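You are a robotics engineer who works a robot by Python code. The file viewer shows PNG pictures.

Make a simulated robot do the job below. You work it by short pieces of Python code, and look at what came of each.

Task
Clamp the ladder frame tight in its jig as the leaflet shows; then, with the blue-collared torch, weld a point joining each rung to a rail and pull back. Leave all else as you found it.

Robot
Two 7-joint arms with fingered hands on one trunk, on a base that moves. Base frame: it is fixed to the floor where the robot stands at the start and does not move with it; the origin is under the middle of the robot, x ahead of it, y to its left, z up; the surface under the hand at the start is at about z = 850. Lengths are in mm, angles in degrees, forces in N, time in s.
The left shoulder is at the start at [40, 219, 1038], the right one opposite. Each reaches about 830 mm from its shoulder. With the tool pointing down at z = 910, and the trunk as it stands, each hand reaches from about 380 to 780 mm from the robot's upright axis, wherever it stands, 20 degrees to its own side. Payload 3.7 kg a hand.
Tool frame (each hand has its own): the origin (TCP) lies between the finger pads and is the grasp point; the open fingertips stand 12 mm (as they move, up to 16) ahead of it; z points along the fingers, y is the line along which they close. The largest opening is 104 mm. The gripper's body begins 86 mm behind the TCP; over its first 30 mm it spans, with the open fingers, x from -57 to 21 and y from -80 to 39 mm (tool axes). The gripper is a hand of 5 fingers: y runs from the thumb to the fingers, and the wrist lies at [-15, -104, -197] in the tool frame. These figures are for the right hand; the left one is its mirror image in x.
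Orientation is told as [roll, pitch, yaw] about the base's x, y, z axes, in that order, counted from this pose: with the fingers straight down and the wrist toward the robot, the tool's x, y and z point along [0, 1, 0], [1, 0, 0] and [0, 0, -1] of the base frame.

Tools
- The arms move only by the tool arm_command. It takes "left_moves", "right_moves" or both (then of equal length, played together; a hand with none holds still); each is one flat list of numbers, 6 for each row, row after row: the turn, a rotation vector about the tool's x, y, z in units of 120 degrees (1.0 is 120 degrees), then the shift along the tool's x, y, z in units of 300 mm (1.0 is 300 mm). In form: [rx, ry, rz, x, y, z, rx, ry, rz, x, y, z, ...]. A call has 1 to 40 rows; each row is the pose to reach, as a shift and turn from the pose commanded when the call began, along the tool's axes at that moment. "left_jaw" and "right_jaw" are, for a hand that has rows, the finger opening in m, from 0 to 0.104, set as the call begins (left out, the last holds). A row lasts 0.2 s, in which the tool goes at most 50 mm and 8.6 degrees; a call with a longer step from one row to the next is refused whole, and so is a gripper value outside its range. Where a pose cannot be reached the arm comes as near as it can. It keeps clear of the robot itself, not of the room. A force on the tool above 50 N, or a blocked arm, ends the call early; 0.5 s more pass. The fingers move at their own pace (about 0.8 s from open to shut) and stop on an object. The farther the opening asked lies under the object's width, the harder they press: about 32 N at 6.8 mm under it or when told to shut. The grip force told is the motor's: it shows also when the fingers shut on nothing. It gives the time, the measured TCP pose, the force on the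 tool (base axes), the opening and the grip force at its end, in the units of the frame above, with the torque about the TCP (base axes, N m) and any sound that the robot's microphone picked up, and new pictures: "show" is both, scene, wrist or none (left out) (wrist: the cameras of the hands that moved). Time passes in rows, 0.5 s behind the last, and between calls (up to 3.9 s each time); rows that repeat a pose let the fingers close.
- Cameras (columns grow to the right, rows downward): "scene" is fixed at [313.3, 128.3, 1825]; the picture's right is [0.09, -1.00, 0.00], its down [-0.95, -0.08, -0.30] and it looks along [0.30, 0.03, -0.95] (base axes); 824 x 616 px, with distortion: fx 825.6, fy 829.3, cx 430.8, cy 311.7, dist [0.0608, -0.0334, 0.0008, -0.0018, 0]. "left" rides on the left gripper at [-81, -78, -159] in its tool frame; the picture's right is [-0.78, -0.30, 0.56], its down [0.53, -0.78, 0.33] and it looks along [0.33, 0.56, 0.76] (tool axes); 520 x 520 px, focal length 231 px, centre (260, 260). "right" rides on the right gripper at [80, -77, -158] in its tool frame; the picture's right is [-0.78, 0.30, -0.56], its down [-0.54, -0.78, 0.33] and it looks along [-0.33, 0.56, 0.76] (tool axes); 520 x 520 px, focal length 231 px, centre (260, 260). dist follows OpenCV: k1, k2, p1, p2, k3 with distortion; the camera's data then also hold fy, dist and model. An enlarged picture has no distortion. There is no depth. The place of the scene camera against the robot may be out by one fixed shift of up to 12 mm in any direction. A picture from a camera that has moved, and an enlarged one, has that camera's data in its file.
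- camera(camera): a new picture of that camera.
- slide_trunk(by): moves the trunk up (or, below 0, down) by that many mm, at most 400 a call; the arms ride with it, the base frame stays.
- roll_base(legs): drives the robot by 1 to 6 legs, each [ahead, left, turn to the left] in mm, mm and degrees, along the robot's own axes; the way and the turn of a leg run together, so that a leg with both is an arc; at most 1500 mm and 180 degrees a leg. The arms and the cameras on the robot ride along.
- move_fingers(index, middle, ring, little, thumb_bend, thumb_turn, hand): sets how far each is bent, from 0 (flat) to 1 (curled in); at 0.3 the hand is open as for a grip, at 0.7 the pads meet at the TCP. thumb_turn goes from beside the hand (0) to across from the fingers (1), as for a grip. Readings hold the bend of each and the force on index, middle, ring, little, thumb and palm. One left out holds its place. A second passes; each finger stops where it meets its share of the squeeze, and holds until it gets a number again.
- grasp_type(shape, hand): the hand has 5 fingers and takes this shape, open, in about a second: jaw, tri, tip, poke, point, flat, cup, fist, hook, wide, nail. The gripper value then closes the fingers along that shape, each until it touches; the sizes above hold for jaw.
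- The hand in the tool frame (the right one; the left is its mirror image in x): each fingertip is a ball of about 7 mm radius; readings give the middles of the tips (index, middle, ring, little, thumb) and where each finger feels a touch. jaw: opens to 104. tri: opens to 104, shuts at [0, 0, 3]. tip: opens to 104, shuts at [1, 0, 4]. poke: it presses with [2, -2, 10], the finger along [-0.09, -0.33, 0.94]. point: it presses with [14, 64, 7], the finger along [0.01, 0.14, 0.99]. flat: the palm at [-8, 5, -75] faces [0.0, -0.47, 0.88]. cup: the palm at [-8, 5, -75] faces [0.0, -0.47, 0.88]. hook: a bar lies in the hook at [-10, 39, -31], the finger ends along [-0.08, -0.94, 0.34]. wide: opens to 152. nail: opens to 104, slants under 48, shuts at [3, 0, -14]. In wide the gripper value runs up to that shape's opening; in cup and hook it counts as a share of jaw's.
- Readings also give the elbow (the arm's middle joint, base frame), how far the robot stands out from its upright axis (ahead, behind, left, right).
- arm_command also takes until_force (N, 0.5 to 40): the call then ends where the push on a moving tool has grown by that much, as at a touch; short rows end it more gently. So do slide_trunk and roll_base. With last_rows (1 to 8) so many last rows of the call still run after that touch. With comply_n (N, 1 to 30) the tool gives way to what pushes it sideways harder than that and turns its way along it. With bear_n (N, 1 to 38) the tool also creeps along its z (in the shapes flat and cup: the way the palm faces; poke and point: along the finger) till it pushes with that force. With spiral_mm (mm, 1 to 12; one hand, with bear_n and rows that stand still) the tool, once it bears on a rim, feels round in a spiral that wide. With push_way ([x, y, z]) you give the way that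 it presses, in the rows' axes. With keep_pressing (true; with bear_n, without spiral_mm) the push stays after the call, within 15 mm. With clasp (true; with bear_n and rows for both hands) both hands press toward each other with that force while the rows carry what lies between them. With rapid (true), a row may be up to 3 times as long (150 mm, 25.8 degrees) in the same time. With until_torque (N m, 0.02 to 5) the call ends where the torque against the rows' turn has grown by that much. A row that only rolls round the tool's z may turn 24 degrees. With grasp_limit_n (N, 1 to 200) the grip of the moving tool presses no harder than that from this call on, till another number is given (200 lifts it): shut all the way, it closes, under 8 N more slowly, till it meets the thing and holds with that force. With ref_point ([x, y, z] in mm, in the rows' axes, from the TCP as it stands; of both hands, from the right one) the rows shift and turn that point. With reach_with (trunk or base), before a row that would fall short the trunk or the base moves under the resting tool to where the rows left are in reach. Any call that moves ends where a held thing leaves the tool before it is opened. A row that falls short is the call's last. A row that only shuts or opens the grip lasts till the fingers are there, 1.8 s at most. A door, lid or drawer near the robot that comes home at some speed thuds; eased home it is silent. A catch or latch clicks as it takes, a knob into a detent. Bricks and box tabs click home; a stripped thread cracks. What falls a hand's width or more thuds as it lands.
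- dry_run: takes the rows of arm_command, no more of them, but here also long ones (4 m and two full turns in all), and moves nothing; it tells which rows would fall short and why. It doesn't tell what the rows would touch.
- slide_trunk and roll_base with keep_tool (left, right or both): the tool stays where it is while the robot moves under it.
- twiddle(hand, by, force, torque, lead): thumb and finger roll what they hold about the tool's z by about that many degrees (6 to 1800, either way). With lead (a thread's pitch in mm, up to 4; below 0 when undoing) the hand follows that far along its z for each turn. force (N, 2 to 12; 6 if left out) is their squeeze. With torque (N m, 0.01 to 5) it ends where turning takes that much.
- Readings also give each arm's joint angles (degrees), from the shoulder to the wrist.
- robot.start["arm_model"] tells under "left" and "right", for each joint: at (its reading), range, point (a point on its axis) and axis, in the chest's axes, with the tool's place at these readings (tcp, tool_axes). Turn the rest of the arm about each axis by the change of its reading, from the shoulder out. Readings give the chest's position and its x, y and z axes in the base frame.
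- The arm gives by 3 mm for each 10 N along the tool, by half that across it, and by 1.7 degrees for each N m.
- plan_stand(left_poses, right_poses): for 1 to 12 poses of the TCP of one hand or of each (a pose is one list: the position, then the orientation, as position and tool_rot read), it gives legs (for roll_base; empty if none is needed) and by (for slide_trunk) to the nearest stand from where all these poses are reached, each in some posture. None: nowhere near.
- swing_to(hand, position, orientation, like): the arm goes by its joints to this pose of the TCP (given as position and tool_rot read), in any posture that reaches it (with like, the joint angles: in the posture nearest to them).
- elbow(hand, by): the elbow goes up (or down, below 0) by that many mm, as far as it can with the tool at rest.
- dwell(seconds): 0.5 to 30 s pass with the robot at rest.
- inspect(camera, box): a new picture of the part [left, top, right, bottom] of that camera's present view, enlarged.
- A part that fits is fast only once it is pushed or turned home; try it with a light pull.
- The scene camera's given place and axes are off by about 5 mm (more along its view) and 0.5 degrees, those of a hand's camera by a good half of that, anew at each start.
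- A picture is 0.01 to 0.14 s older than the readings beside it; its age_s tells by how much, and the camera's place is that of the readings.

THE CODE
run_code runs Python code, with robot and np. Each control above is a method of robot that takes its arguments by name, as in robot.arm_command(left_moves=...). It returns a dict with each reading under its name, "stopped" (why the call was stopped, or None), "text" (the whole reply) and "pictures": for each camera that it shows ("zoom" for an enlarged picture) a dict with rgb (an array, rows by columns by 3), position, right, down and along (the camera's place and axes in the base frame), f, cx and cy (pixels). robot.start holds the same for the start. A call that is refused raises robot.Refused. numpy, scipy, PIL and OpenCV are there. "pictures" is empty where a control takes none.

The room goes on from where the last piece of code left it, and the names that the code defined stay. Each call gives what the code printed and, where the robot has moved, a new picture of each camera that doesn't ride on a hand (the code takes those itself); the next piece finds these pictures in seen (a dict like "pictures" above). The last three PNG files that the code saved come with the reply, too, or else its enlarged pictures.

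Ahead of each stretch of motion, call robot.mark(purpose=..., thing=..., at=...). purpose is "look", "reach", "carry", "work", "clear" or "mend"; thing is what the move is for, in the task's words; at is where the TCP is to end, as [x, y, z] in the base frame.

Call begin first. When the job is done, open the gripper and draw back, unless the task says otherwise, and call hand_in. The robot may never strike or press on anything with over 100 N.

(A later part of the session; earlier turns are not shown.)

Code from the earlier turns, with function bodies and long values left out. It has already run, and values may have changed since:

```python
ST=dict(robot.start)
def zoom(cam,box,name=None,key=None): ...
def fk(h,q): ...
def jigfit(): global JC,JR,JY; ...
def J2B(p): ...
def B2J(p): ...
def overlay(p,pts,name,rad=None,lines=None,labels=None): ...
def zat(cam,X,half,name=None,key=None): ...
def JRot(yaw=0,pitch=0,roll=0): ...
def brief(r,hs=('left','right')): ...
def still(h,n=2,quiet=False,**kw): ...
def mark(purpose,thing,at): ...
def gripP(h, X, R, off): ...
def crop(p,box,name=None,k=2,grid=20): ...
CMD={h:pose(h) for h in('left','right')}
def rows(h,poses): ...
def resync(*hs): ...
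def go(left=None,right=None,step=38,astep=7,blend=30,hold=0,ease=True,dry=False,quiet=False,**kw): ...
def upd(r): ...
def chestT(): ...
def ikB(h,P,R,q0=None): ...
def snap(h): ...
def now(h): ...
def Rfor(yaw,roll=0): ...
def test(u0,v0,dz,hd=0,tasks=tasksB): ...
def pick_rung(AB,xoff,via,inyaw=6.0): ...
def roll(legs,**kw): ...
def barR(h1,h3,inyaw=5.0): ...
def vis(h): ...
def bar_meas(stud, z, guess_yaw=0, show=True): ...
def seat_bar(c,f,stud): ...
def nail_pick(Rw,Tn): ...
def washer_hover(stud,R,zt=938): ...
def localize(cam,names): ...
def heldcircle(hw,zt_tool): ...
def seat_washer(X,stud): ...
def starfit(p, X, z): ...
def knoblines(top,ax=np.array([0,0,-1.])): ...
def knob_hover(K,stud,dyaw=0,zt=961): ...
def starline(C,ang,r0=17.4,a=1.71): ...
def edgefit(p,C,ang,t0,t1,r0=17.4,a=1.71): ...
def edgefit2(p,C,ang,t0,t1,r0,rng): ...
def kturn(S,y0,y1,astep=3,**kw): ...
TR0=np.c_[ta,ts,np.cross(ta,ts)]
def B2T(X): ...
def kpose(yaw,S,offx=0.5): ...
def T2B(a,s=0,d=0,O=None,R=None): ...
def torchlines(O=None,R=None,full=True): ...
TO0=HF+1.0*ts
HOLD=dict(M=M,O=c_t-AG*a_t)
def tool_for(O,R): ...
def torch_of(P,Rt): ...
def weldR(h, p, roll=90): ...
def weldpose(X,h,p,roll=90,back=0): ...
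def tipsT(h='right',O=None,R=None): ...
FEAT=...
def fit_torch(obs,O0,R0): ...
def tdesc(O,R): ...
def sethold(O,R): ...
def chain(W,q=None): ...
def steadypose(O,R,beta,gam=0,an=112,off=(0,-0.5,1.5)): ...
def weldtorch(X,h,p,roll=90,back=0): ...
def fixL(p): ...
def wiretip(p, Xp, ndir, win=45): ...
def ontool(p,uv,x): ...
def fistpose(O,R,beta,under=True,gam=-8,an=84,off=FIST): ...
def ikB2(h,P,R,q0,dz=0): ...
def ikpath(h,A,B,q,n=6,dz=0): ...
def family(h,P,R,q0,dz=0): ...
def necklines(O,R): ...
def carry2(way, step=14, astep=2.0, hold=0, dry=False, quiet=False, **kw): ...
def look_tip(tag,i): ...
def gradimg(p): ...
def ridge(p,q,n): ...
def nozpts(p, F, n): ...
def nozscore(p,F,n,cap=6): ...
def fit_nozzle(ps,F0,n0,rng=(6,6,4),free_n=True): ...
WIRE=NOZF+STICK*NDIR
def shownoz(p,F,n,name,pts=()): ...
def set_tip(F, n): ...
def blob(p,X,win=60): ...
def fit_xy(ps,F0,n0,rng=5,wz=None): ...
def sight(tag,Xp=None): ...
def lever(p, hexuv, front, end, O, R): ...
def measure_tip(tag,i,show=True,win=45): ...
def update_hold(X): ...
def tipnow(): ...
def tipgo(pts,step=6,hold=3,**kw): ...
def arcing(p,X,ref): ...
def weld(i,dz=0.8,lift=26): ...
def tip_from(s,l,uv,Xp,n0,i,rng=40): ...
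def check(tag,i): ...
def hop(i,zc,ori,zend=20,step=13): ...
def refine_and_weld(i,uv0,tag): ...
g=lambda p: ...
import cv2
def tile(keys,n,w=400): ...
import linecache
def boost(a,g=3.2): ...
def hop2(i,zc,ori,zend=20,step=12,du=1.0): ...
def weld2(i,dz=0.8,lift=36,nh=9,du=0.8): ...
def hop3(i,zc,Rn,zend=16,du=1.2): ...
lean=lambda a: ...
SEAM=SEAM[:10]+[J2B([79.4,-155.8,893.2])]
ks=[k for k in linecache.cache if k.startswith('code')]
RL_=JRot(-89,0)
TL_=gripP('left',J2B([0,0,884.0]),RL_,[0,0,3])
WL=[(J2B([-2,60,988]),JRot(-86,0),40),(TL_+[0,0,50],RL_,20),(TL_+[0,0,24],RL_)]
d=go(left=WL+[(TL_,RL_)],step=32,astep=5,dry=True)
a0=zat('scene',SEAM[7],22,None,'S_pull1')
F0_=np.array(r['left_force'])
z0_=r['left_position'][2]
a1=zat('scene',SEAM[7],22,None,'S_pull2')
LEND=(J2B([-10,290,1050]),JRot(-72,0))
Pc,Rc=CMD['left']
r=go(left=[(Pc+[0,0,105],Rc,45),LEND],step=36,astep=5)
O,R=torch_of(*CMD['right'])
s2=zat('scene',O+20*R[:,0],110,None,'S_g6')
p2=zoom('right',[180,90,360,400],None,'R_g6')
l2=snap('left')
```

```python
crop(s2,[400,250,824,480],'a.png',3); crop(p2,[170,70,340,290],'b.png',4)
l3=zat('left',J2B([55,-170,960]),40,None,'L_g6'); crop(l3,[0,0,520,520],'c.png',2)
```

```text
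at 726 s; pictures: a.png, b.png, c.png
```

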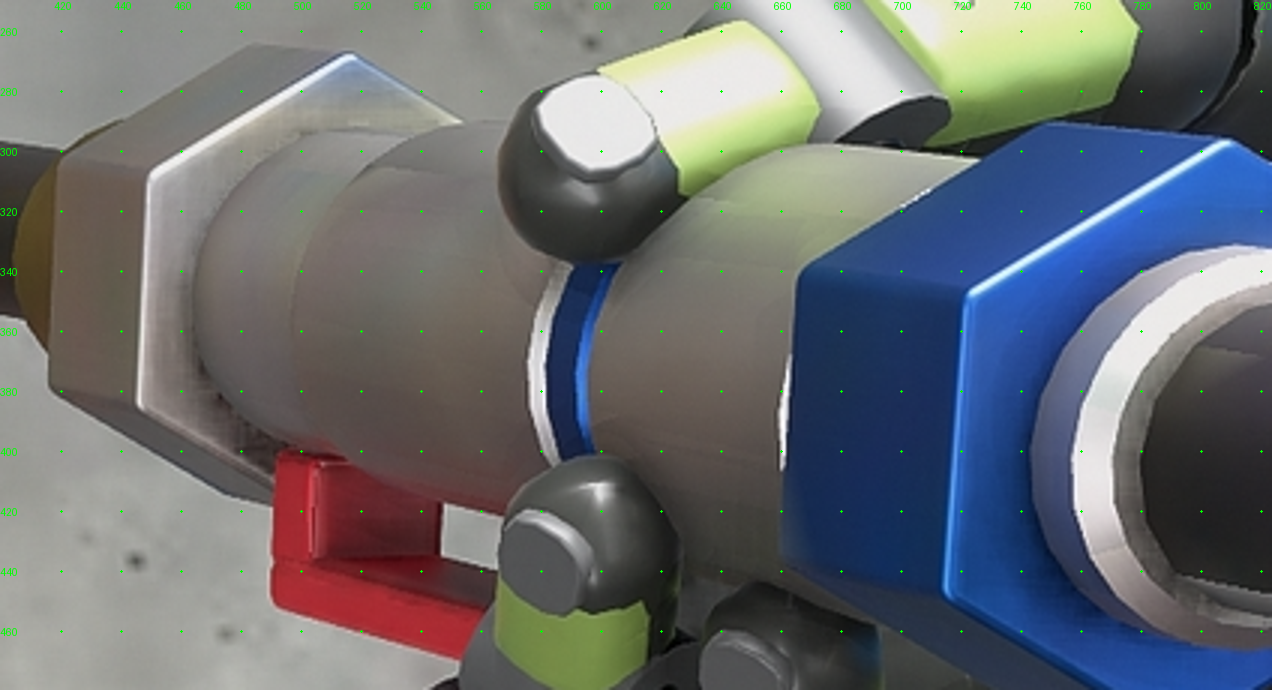

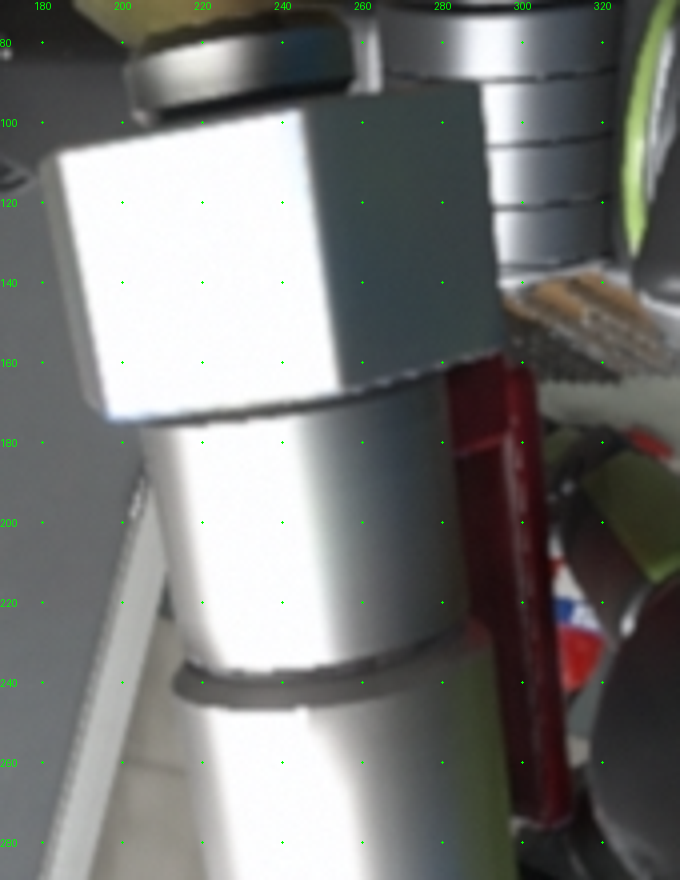

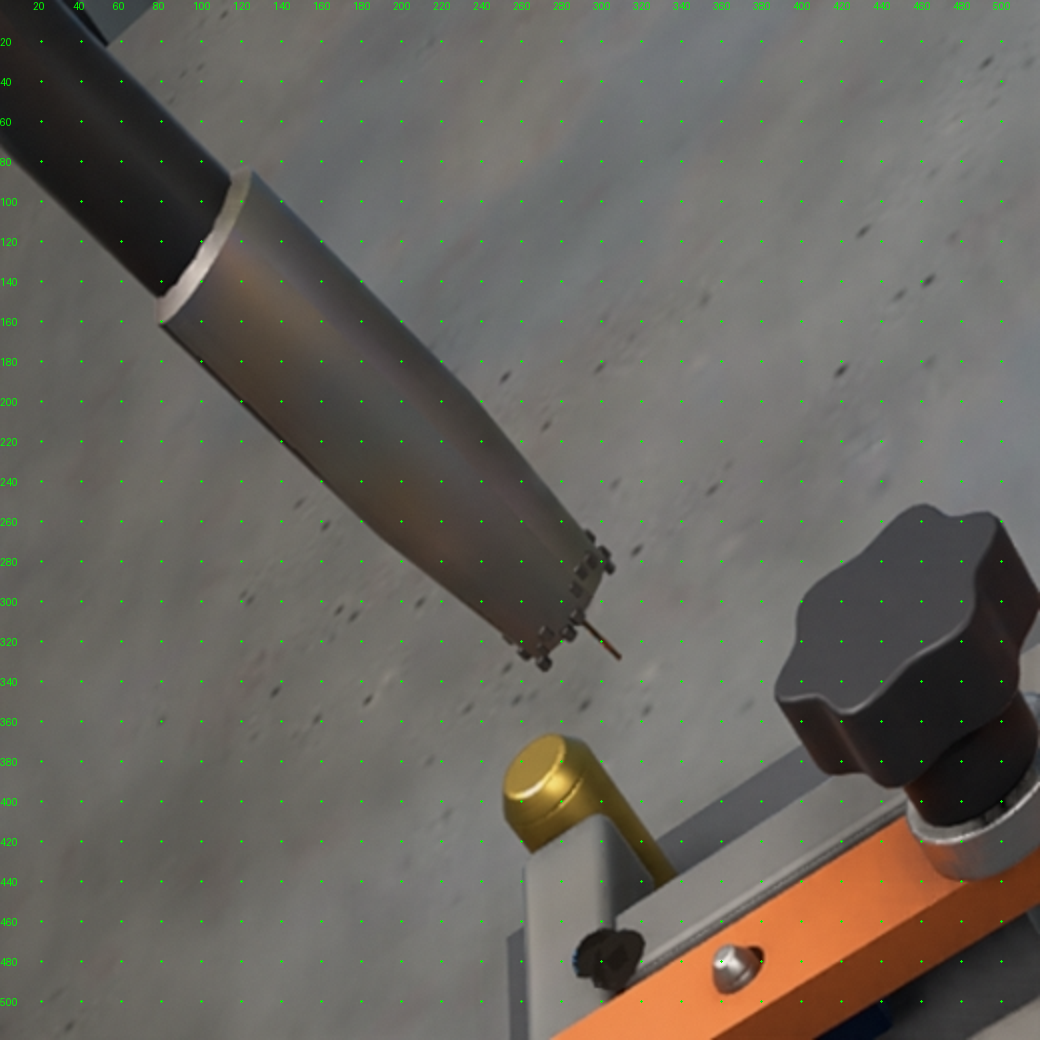

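```python
FEAT.update(bBLb=[-168.5,-11.4,19.8],bBRb=[-168.5,11.4,19.8],bBLm=[-168.5,-22.8,0],bFLb=[-143,-11.4,19.8],bFRb=[-143,11.4,19.8])
obs=[(s2,'hexBLb',(449,308)),(s2,'hexBRb',(445.5,385)),(s2,'hexBLm',(516,267)),(s2,'hexFLb',(418.5,304)),(s2,'hexFRb',(415.7,379)),(s2,'hexFLm',(483,264)),
(s2,'bBLb',(722,347)),(s2,'bBRb',(714,448)),(s2,'bBLm',(808,295)),(s2,'bFLb',(665,340)),(s2,'bFLm',(748,290.5)),(s2,'nozb',(289,395)),
(p2,'hexFL',(183,108)),(p2,'hexFR',(246,96)),(p2,'hexBL',(195,175)),(p2,'hexBR',(255,167.5)),(p2,'hexFRm',(289.5,90)),(p2,'hexBRm',(296,157.5)),
(l3,'wire',(309.5,328.5)),(l3,'nozb',(102,123))]
O8,R8=fit_torch(obs,O,R); tdesc(O8,R8); sethold(O8,R8)
print('tips in torch frame\n',tipsT('right',O8,R8))
P,Rt=now('right'); print('touch',[np.round(R8.T@(P+Rt@np.array(t)-O8),1) for t in ST['right_touch'] if t is not None])
overlay(s2,[],'a.png',lines=torchlines(O8,R8)); overlay(p2,[],'b.png',lines=torchlines(O8,R8))
tdesc(TO0,TR0)
for ro in (0,-10,-20,-28):
    Rr=weldR(27.7,0,ro); Pt,Rtt=tool_for(TO0,Rr); print(ro,'tcp',B2J(Pt),'tips z',np.round([(Pt+Rtt@np.array(t))[2]-7-849.5 for t in ST['right_fingertips']],1),'wire z',(TO0+Rr@WIRE)[2]-849.5,'tool z',np.round(JR.T@Rtt[:,2],2),'wrist',B2J(Pt+Rtt@np.array([-15,-104,-197.])))
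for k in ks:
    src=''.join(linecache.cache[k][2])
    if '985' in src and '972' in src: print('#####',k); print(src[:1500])
```

```text
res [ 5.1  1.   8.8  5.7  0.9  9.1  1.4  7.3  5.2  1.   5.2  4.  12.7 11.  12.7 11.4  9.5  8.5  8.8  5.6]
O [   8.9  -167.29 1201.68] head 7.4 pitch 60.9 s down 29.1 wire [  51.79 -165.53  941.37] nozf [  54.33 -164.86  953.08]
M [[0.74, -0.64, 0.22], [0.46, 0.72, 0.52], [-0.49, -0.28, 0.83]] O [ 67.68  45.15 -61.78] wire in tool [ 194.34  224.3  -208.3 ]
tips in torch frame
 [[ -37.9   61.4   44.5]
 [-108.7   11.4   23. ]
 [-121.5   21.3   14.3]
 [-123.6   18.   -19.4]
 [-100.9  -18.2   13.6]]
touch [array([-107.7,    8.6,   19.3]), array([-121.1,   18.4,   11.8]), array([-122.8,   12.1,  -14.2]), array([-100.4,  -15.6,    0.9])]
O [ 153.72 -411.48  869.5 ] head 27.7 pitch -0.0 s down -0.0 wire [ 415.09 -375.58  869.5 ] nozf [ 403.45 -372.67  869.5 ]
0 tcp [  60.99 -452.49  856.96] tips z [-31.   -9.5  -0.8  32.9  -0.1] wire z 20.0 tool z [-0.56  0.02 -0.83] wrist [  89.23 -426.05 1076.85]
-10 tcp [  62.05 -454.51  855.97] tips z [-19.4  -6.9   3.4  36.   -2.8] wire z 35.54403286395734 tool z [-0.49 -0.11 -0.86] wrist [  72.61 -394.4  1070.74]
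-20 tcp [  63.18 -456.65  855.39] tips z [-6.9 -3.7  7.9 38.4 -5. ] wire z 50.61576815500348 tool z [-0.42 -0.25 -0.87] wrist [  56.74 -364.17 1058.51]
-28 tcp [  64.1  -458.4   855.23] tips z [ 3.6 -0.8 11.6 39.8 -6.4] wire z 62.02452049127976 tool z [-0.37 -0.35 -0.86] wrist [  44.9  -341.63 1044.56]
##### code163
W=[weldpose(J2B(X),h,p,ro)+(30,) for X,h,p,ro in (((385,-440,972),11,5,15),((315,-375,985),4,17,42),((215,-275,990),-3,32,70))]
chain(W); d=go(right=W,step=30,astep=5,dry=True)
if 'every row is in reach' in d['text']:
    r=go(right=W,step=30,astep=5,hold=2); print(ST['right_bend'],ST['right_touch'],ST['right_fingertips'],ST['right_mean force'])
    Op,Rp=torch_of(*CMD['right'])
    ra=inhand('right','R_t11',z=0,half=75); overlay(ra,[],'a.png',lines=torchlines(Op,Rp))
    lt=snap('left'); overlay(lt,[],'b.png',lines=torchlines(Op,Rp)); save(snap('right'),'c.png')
at 726 s; pictures: a.png, b.png
```

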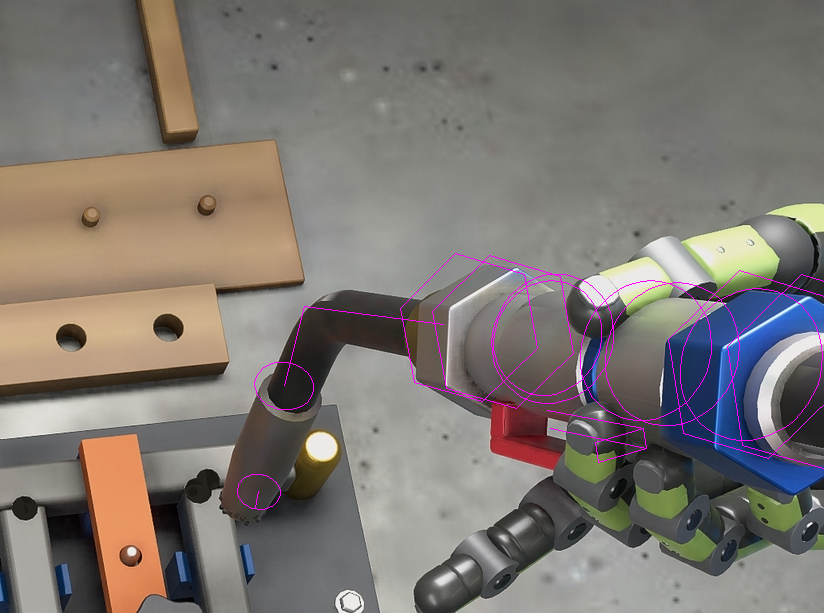

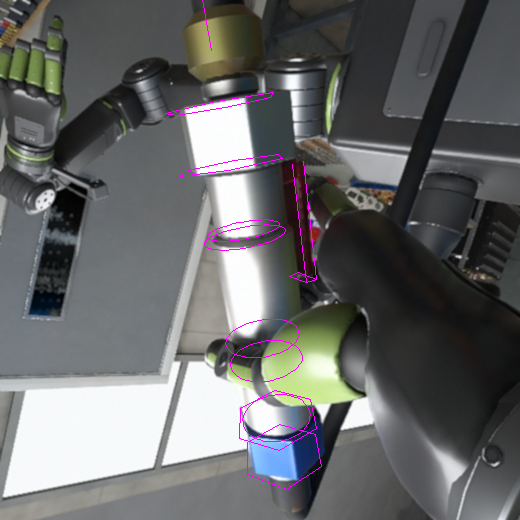

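```python
Oa,Ra=fit_torch([o for o in obs if o[0] is not p2],O,R); tdesc(Oa,Ra)
Ob,Rb=fit_torch([o for o in obs if o[0] is p2],O,R); tdesc(Ob,Rb)
Oc,Rc_=fit_torch([o for o in obs if o[0] is s2 and o[1]!='nozb'],O,R); tdesc(Oc,Rc_)
for nm,(O_,R_) in dict(a=(Oa,Ra),b=(Ob,Rb),c=(Oc,Rc_)).items():
    print(nm,np.round(Rt.T@R_,2).tolist(),np.round(Rt.T@(O_-P),1),[np.round(R_.T@(P+Rt@np.array(t)-O_),1).tolist() for t in ST['right_touch'] if t is not None])
overlay(s2,[],'a.png',lines=torchlines(Oa,Ra)); overlay(p2,[],'b.png',lines=torchlines(Ob,Rb)); overlay(s2,[],'c.png',lines=torchlines(Oc,Rc_))
```

```text
res [0.4 0.4 0.3 0.1 0.1 0.1 0.3 0.1 0.1 0.3 0.4 0.7 0.6 0.4]
O [   6.43 -170.94 1197.57] head 3.0 pitch 60.8 s down 29.0 wire [  49.51 -157.79  937.61] nozf [  52.1  -158.63  949.3 ]
res [0.3 0.1 0.1 0.1 0.5 0.5]
O [   8.92 -172.59 1201.14] head 3.9 pitch 61.3 s down 18.1 wire [  82.04 -236.04  955.71] nozf [  81.84 -229.95  966.05]
res [0.2 0.2 0.2 0.2 0.1 0.2 0.4 0.2 0.2 0.3 0.3]
O [   7.65 -172.19 1194.85] head 3.1 pitch 60.7 s down 29.0 wire [  50.88 -158.85  934.92] nozf [  53.46 -159.69  946.61]
a [[0.73, -0.56, 0.39], [0.44, 0.82, 0.36], [-0.52, -0.09, 0.85]] [ 65.5  49.  -67.9] [[-110.6, 8.1, 16.9], [-123.7, 15.8, 6.9], [-124.5, 3.8, -17.0], [-102.7, -19.6, 4.8]]
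b [[0.73, -0.63, -0.27], [0.45, 0.14, 0.88], [-0.51, -0.77, 0.39]] [ 65.8  44.3 -67.6] [[-108.4, -8.9, 21.2], [-121.5, 3.7, 22.5], [-122.6, 17.4, -0.5], [-100.8, -13.5, -8.7]]
c [[0.73, -0.56, 0.39], [0.44, 0.82, 0.36], [-0.52, -0.09, 0.85]] [ 67.   49.9 -70.5] [[-113.5, 7.8, 18.4], [-126.6, 15.6, 8.4], [-127.5, 3.5, -15.5], [-105.6, -19.8, 6.2]]
at 726 s; pictures: a.png, b.png, c.png
```

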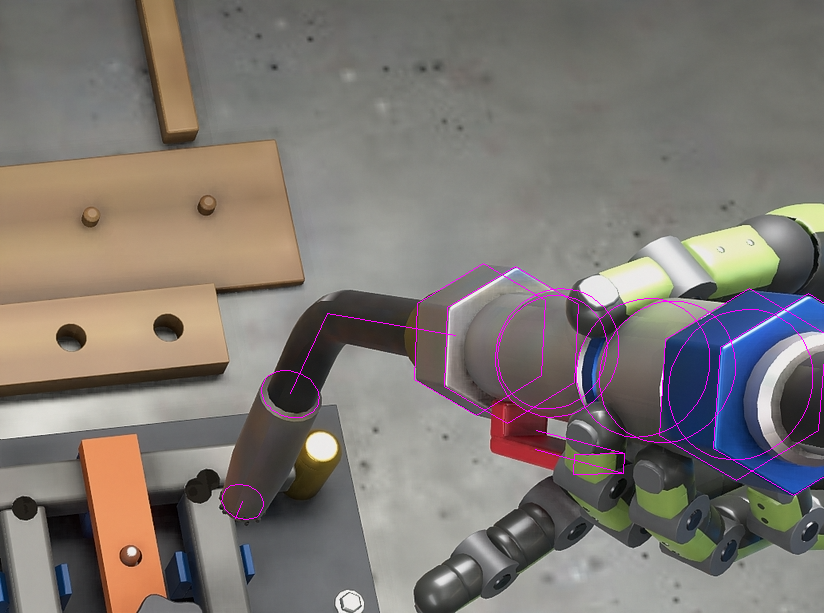

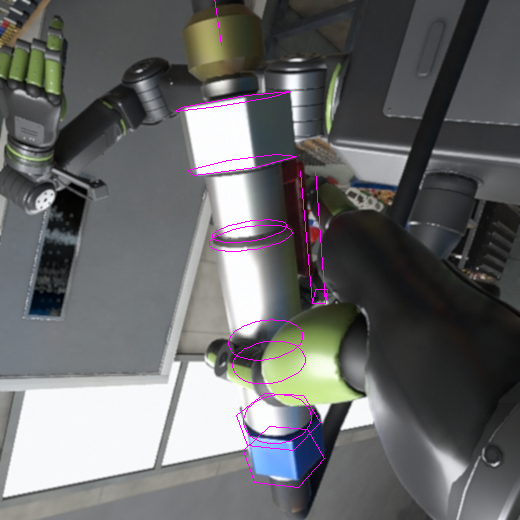

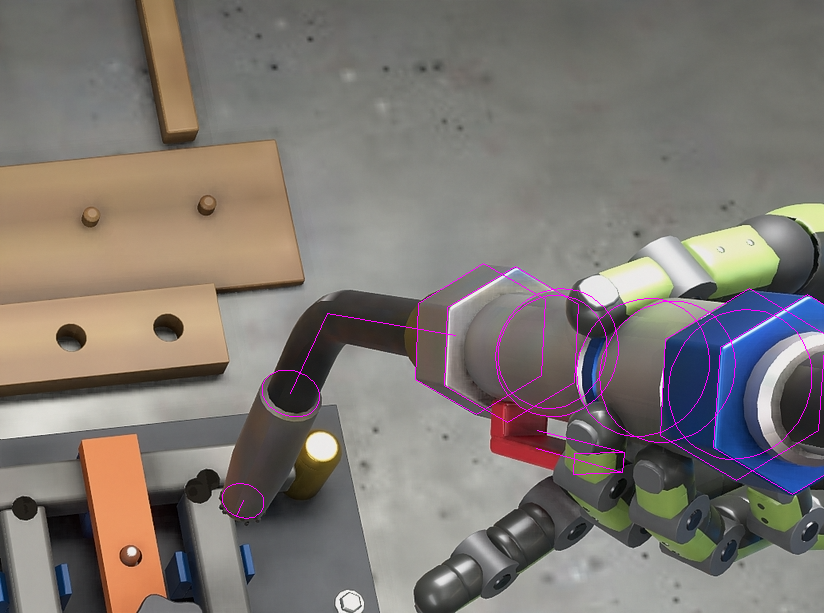

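```python
sethold(Oa,Ra); HOLD['O']=HOLD['O']+np.array([0,-2.0,0])
for ro in (0,-8,-12,-16,-20):
    Rr=weldR(27.7,0,ro); hz=22.9*np.cos(np.radians(30-abs(ro))); Pt,Rtt=tool_for(np.r_[TO0[:2],849.5+hz],Rr); print(ro,'tcp',B2J(Pt),'tips z',np.round([(Pt+Rtt@np.array(t))[2]-7-849.5 for t in ST['right_fingertips']],1),'tool z',np.round(JR.T@Rtt[:,2],2),'wrist',B2J(Pt+Rtt@np.array([-15,-104,-197.])))
W=[weldpose(J2B(X),h,p,ro)+(35,) for X,h,p,ro in (((100,-205,985),3,53,90),((215,-275,995),2,33,68),((315,-355,992),11,15,32))]
Rn=weldR(23,1,-4); W.append(tool_for(TO0+JR@np.array([-18,-8,78]),Rn))
for w in W: tdesc(*torch_of(*w[:2]))
q=chain(W); Rf=weldR(27.7,0,-12); chain([tool_for(TO0+[0,0,8],Rf)],q)
d=go(right=W,step=24,astep=4,dry=True)
```

```text
M [[0.73, -0.56, 0.39], [0.44, 0.82, 0.36], [-0.52, -0.09, 0.85]] O [ 65.61  47.92 -66.72] wire in tool [ 196.46  231.59 -203.66]
0 tcp [  59.42 -453.38  854.52] tips z [-19.1  -6.9   4.3  36.4  -4.8] tool z [-0.5  -0.16 -0.85] wrist [  71.81 -379.34 1064.79]
-8 tcp [  60.41 -455.26  855.13] tips z [-7.8 -3.3  8.9 39.2 -5.5] tool z [-0.45 -0.27 -0.85] wrist [  59.47 -355.82 1055.03]
-12 tcp [  60.92 -456.24  855.39] tips z [-2.2 -1.5 11.1 40.2 -5.9] tool z [-0.42 -0.32 -0.85] wrist [  53.6  -344.64 1048.64]
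-16 tcp [  61.44 -457.23  855.63] tips z [ 3.5  0.3 13.2 41.  -6.2] tool z [-0.39 -0.37 -0.84] wrist [  47.97 -333.92 1041.27]
-20 tcp [  61.97 -458.22  855.83] tips z [ 9.   2.  15.2 41.6 -6.6] tool z [-0.36 -0.43 -0.83] wrist [  42.6  -323.7  1032.97]
O [  22.24 -209.08 1237.08] head 3.0 pitch 53.0 s down 37.0 wire [ 100. -205.  985.] nozf [ 100.98 -204.95  996.96]
O [  50.99 -247.17 1199.78] head 2.0 pitch 33.0 s down 51.0 wire [ 215. -275.  995.] nozf [ 211.41 -272.13 1006.09]
O [  77.25 -323.88 1102.05] head 11.0 pitch 15.0 s down 30.8 wire [ 315. -355.  992.] nozf [ 306.29 -349.8   998.41]
O [ 135.72 -419.48  947.5 ] head 23.0 pitch 1.0 s down -4.0 wire [ 399.12 -404.68  949.41] nozf [ 387.76 -400.86  949.01]
  tcp [ -35. -197. 1323.] q [112.  13. -65.  42.  -3. 108. -40.] err 0.0 margin 7 elbow [-186. -434. 1153.] hose [-104. -216. 1405.]
  tcp [ -35. -234. 1256.] q [121.  -0. -85.   7. -11. 115. -74.] err 151.6 margin 0 elbow [-176. -360. 1191.] hose [-125. -253. 1314.]
  tcp [ -25. -330. 1120.] q [ 124.   -5. -124.   11.  -48.  115. -147.] err 132.6 margin 0 elbow [-170. -337. 1190.] hose [-122. -363. 1156.]
  tcp [  38. -455.  934.] q [ 117.   22. -113.   74.  -92.   97. -128.] err 0.0 margin 18 elbow [-217. -478. 1153.] hose [ -58. -502.  951.]
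  tcp [  61. -456.  862.] q [ 109.   22. -114.   80. -105.   91. -121.] err 0.0 margin 24 elbow [-200. -480. 1114.] hose [ -32. -509.  877.]
34 rows; right hand would fall short: row 6, 7, 8, 9, 10, 11, 12, 13, 14, 15, 16, 17, 18, 19, 20, 21, 22, 23, 24, 25, 26, 27, 28, 29, 30, 31, 32, 33, 34 (row 6: joint 6 at its end (1 is at the shoulder); short by 7.0 mm and 4.0 degrees; another posture of the arm reaches the last pose; with reach_with the robot looks for a place from which the rows are in reach)
right fingertips at the last pose, as now bent (base frame): [[805.0, -378.0, 922.0], [717.0, -373.0, 931.0], [711.0, -386.0, 943.0], [704.0, -374.0, 974.0], [706.0, -343.0, 931.0]]
at 726 s; pictures: scene
```

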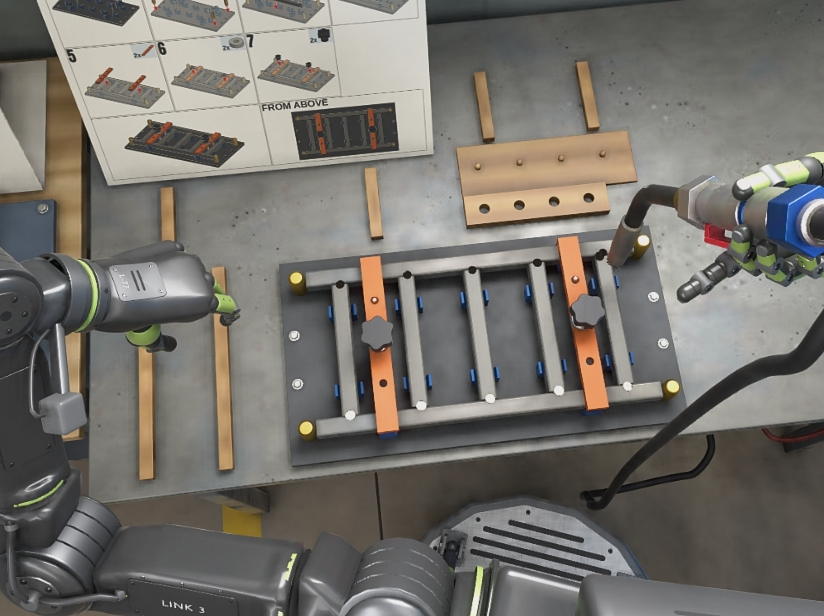

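```python
c_,A_=chestT()
def fkB(q):
    p,R_,_,_=fk('right',q); return c_+A_@p, A_@R_
qa=np.array(ST['right_joint angles']); qb=ikB('right',*W[-1][:2],[117,22,-113,74,-92,97,-128])[0]; print(qa,qb)
for t in np.linspace(0,1,9):
    q=qa+(qb-qa)*t; P_,R_=fkB(q); O_,Rr=torch_of(P_,R_); print(round(t,2),np.round(q),'tcp',np.round(B2J(P_)),'hose',np.round(B2J(O_-210*Rr[:,0])),end=' '); tdesc(O_,Rr)
```

```text
[115.6  23.8 -85.6  67.3  14.   86.3 -47.8] [ 117.   22. -113.   74.  -92.   97. -128.]
0.0 [116.  24. -86.  67.  14.  86. -48.] tcp [ -39. -160. 1294.] hose [ -98. -177. 1383.] O [   5.01 -171.47 1200.09] head 2.8 pitch 60.7 s down 29.1 wire [  48.37 -158.8   940.15] nozf [  50.94 -159.61  951.84]
0.12 [116.  24. -89.  68.   1.  88. -58.] tcp [ -23. -154. 1226.] hose [-101. -153. 1301.] O [  39.   -183.66 1148.11] head -12.5 pitch 46.9 s down 42.4 wire [ 138.48 -220.27  906.5 ] nozf [ 138.39 -218.95  918.43]
0.25 [116.  23. -92.  69. -12.  89. -68.] tcp [  -9. -163. 1158.] hose [-101. -149. 1214.] O [  68.26 -204.99 1102.21] head -18.2 pitch 32.1 s down 53.0 wire [ 215.92 -284.83  898.67] nozf [ 213.35 -281.2   909.81]
0.38 [116.  23. -96.  70. -26.  90. -78.] tcp [   4. -186. 1094.] hose [ -97. -169. 1128.] O [  92.21 -232.7  1062.77] head -18.6 pitch 18.1 s down 56.6 wire [ 279.16 -340.69  911.14] nozf [ 274.36 -335.04  920.57]
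0.5 [116.  23. -99.  71. -39.  92. -88.] tcp [  15. -223. 1036.] hose [ -91. -211. 1051.] O [ 110.76 -264.72 1029.52] head -14.8 pitch 5.9 s down 50.6 wire [ 328.17 -380.26  934.73] nozf [ 321.45 -373.3   941.82]
0.62 [ 116.   23. -103.   71.  -52.   93.  -98.] tcp [  24. -272.  989.] hose [ -84. -273.  991.] O [ 124.17 -299.74 1002.04] head -7.4 pitch -2.9 s down 38.6 wire [ 363.79 -401.36  958.94] nozf [ 355.47 -393.99  963.46]
0.75 [ 117.   22. -106.   72.  -66.   94. -108.] tcp [  32. -330.  957.] hose [ -75. -347.  954.] O [ 132.89 -337.1   980.1 ] head 2.6 pitch -7.2 s down 24.1 wire [ 387.19 -407.08  974.47] nozf [ 377.57 -400.24  976.61]
0.88 [ 117.   22. -110.   73.  -79.   96. -118.] tcp [  37. -391.  940.] hose [ -66. -425.  942.] O [ 137.46 -376.43  963.98] head 13.5 pitch -5.9 s down 9.3 wire [ 399.54 -404.49  975.26] nozf [ 388.91 -398.94  975.62]
1.0 [ 117.   22. -113.   74.  -92.   97. -128.] tcp [  41. -452.  940.] hose [ -55. -499.  956.] O [ 138.53 -417.25  954.44] head 22.9 pitch 0.4 s down -4.6 wire [ 401.89 -402.66  959.83] nozf [ 390.53 -398.83  959.25]
at 726 s; pictures: none, as the robot has not moved
```

```python
W2=[]
for t,off in ((0.06,(0,-12,52)),(0.2,(0,-28,62)),(0.35,(0,-35,52)),(0.5,(0,-35,42)),(0.65,(0,-28,28)),(0.82,(0,-14,8))):
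    P_,R_=fkB(qa+(qb-qa)*t); W2.append((P_+JR@np.array(off),R_,25))
W2.append(W[-1][:2])
for w in W2: tdesc(*torch_of(*w[:2]))
chain(W2); d=go(right=W2,step=22,astep=4.2,dry=True)
```

```text
O [  21.86 -187.99 1226.44] head -6.2 pitch 54.4 s down 35.6 wire [  93.03 -199.06  972.63] nozf [  94.31 -198.9   984.56]
O [  57.17 -223.55 1181.79] head -16.7 pitch 38.0 s down 49.3 wire [ 186.6  -287.47  960.95] nozf [ 185.   -284.75  972.53]
O [  87.85 -261.76 1122.14] head -18.8 pitch 20.8 s down 56.6 wire [ 267.67 -365.65  959.42] nozf [ 263.29 -360.36  969.27]
O [ 110.76 -299.72 1071.52] head -14.8 pitch 5.9 s down 50.6 wire [ 328.17 -415.26  976.73] nozf [ 321.45 -408.3   983.82]
O [ 126.28 -335.03 1025.2 ] head -5.6 pitch -4.2 s down 35.8 wire [ 369.41 -431.56  990.99] nozf [ 360.8  -424.22  995.01]
O [ 135.92 -372.91  978.31] head 8.7 pitch -7.2 s down 15.7 wire [ 395.4  -420.09  984.93] nozf [ 385.18 -413.89  985.98]
O [ 135.72 -419.48  947.5 ] head 23.0 pitch 1.0 s down -4.0 wire [ 399.12 -404.68  949.41] nozf [ 387.76 -400.86  949.01]
  tcp [ -31. -167. 1314.] q [111.  18. -66.  57.  -6.  93. -38.] err 0.0 margin 22 elbow [-198. -459. 1145.] hose [-100. -175. 1397.]
  tcp [ -14. -185. 1247.] q [115.  20. -77.  55. -14. 100. -54.] err 0.0 margin 15 elbow [-208. -463. 1158.] hose [-101. -176. 1311.]
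  tcp [   2. -215. 1158.] q [117.  22. -89.  58. -25. 102. -74.] err 0.0 margin 13 elbow [-219. -473. 1163.] hose [ -98. -198. 1197.]
  tcp [  15. -258. 1078.] q [118.  23. -96.  62. -39. 101. -90.] err 0.0 margin 14 elbow [-223. -477. 1164.] hose [ -91. -246. 1093.]
  tcp [  26. -311. 1010.] q [ 117.   24. -101.   66.  -56.   99. -104.] err 0.0 margin 16 elbow [-223. -481. 1160.] hose [ -82. -315. 1010.]
  tcp [  35. -378.  953.] q [ 116.   23. -106.   71.  -74.   97. -116.] err 0.0 margin 18 elbow [-220. -482. 1153.] hose [ -70. -405.  952.]
  tcp [  38. -455.  934.] q [ 117.   22. -113.   74.  -92.   97. -128.] err 0.0 margin 18 elbow [-217. -478. 1153.] hose [ -58. -502.  951.]
35 rows; every row is in reach
right fingertips at the last pose, as now bent (base frame): [[805.0, -378.0, 922.0], [717.0, -373.0, 931.0], [711.0, -386.0, 943.0], [704.0, -374.0, 974.0], [706.0, -343.0, 931.0]]
at 726 s; pictures: scene
```

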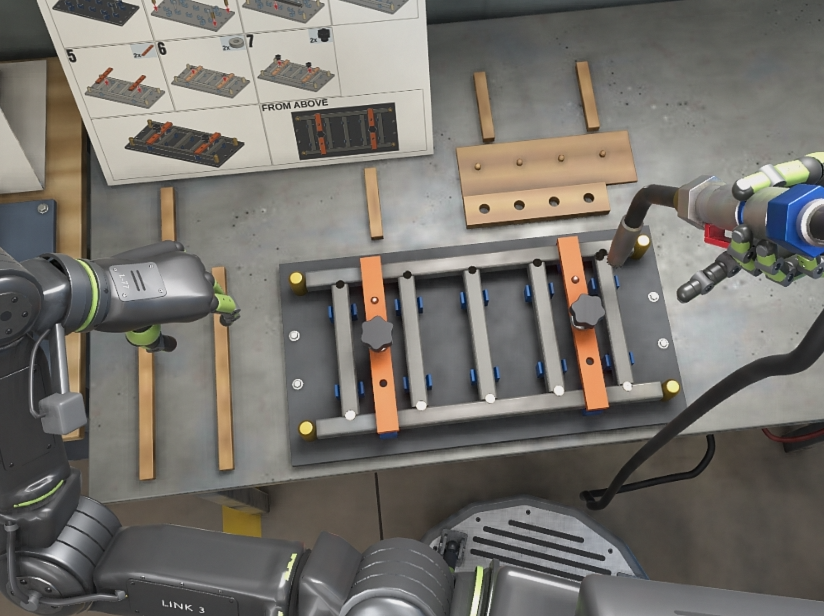

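```python
mark('carry','blue-collared torch',W2[-1][0])
r=go(right=W2,step=22,astep=4.2,hold=2); print(r.get('heard'),ST['right_touch'],ST['right_bend'],ST['right_fingertips'])
O,R=torch_of(*CMD['right'])
s2=zat('scene',O+60*R[:,0],170,None,'S_g7'); overlay(s2,[],'a.png',lines=torchlines(O,R))
p2=zoom('right',[150,20,420,400],None,'R_g7'); overlay(p2,[],'b.png',lines=torchlines(O,R))
l2=zat('left',O+60*R[:,0],80,None,'L_g7'); overlay(l2,[],'c.png',lines=torchlines(O,R))
```

```text
t 733.7 stopped: None
  right J [  38.29 -455.13  935.5 ] rot [-27.6   17.8  -39.83] F [ -2.32  -0.33 -10.9 ] T [ 0.16  0.2  -0.11] gap 87.8 grip 29.2 ff [1.1, 15.2, 9.5, 7.2, 26.0, 0.0] q [ 121.   20. -121.   74.  -86.   92. -128.]
  > right joints allow a turn about the tool's z of: [60.0, -40.0]
  > heard: click
click [[17.8, 81.8, -36.7], [-14.5, 13.9, 4.1], [-28.5, 6.8, -0.7], [-32.2, -9.6, -17.9], [8.7, -3.7, -8.9]] [0.0, 0.6, 0.68, 0.79, 0.72, 0.97] [[12.4, 98.3, -26.8], [-15.6, 17.1, 6.5], [-31.0, 9.7, -0.1], [-36.8, -8.2, -24.1], [11.5, 0.2, 3.6]]
at 734 s; pictures: scene, a.png, b.png, c.png
```

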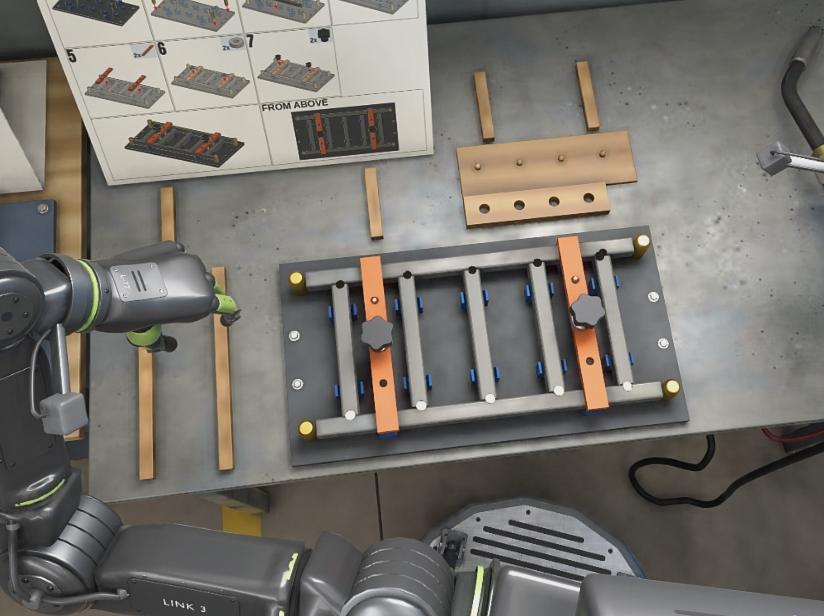

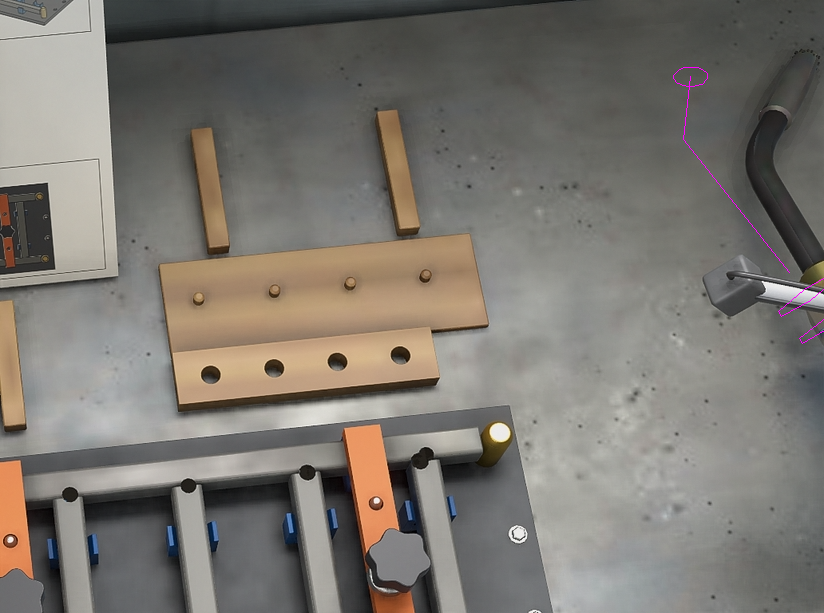

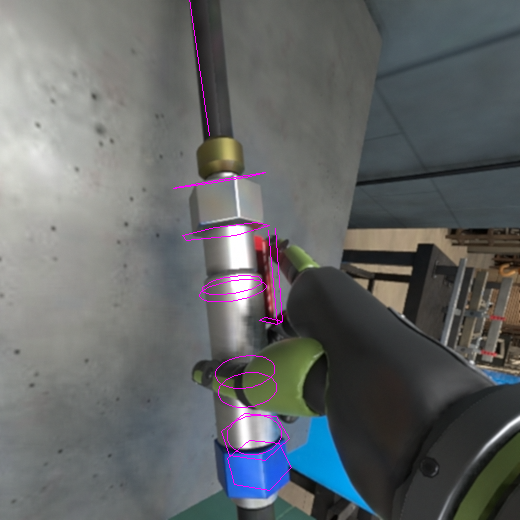

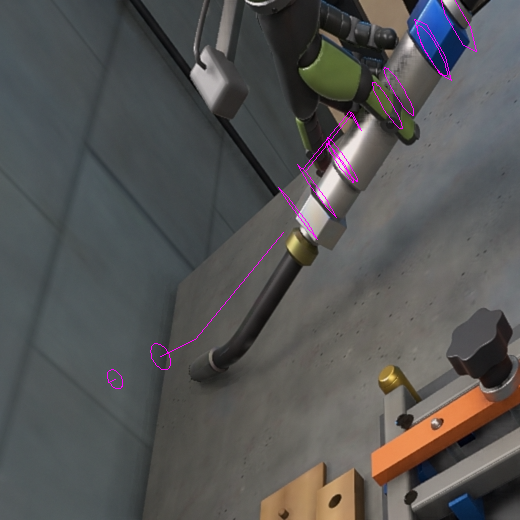

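```python
p3=zoom('right',[240,150,380,290],None,'R_g7b'); 
l3=zat('left',J2B([380,-440,870]),22,None,'L_g7b')
cv2.imwrite('b.png',np.hstack([p3['rgb'],l3['rgb']])[:,:,::-1])
s3=zoom('scene',[640,0,824,200],None,'S_g7b'); crop(s3,[0,0,s3['rgb'].shape[1],s3['rgb'].shape[0]],'a.png',1.5) if False else cv2.imwrite('a.png',s3['rgb'][:,:,::-1])
pr=snap('right'); cv2.imwrite('c.png',cv2.resize(pr['rgb'],None,fx=1.8,fy=1.8)[:,:,::-1])
```

```text
at 734 s; pictures: b.png, a.png, c.png
```

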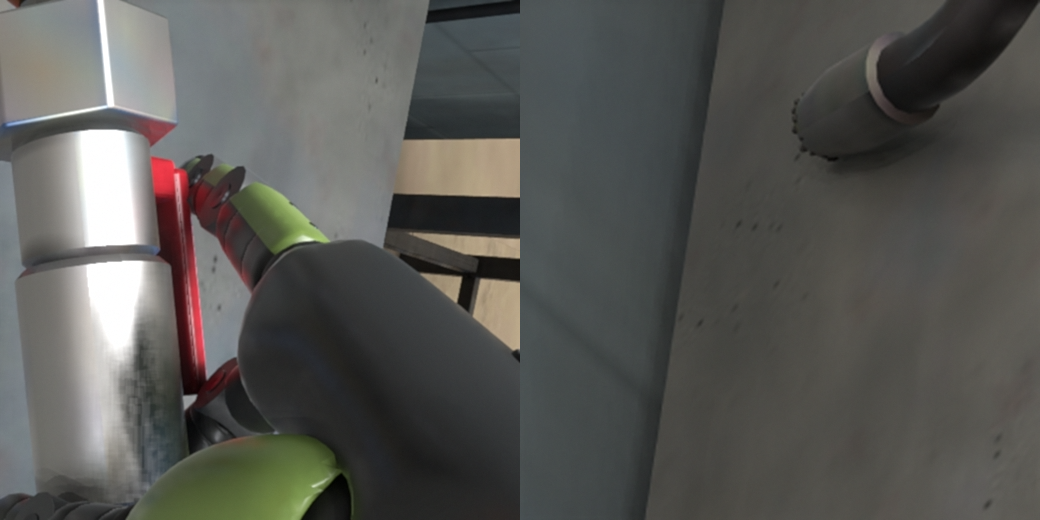

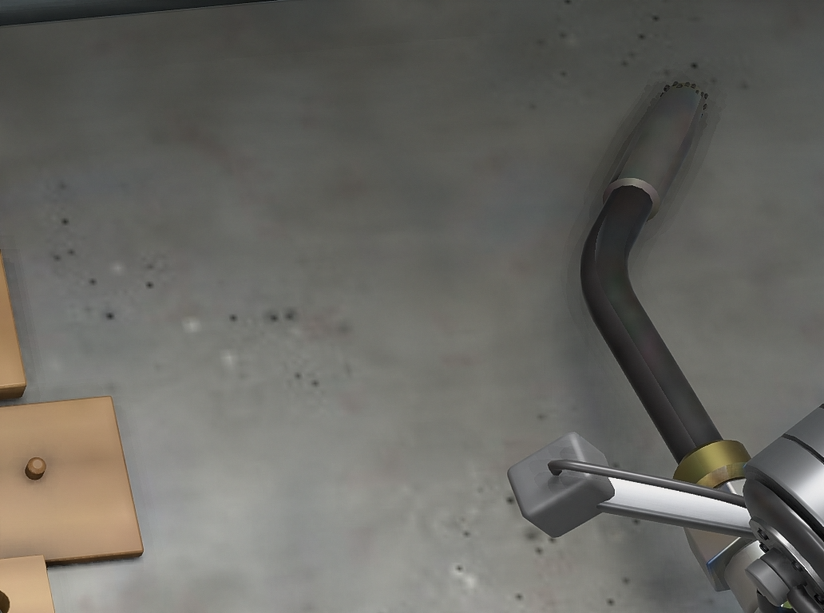

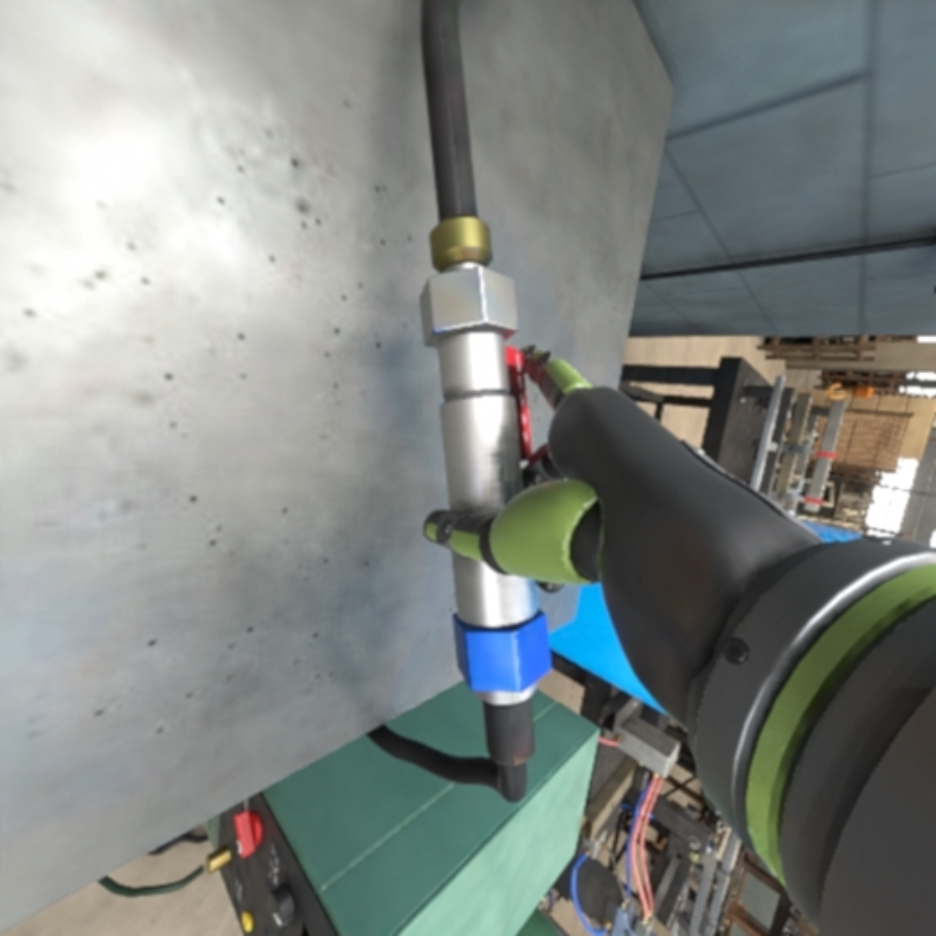

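```python
p4=zoom('right',[215,130,305,220],None,'R_g7c'); crop(p4,[0,0,520,520],'a.png',1)
p5=zoom('right',[235,320,325,410],None,'R_g7d'); crop(p5,[0,0,520,520],'b.png',1)
l4=zat('left',J2B([230,-430,900]),48,None,'L_g7c'); crop(l4,[0,0,520,520],'c.png',2)
```

```text
at 734 s; pictures: a.png, b.png, c.png
```

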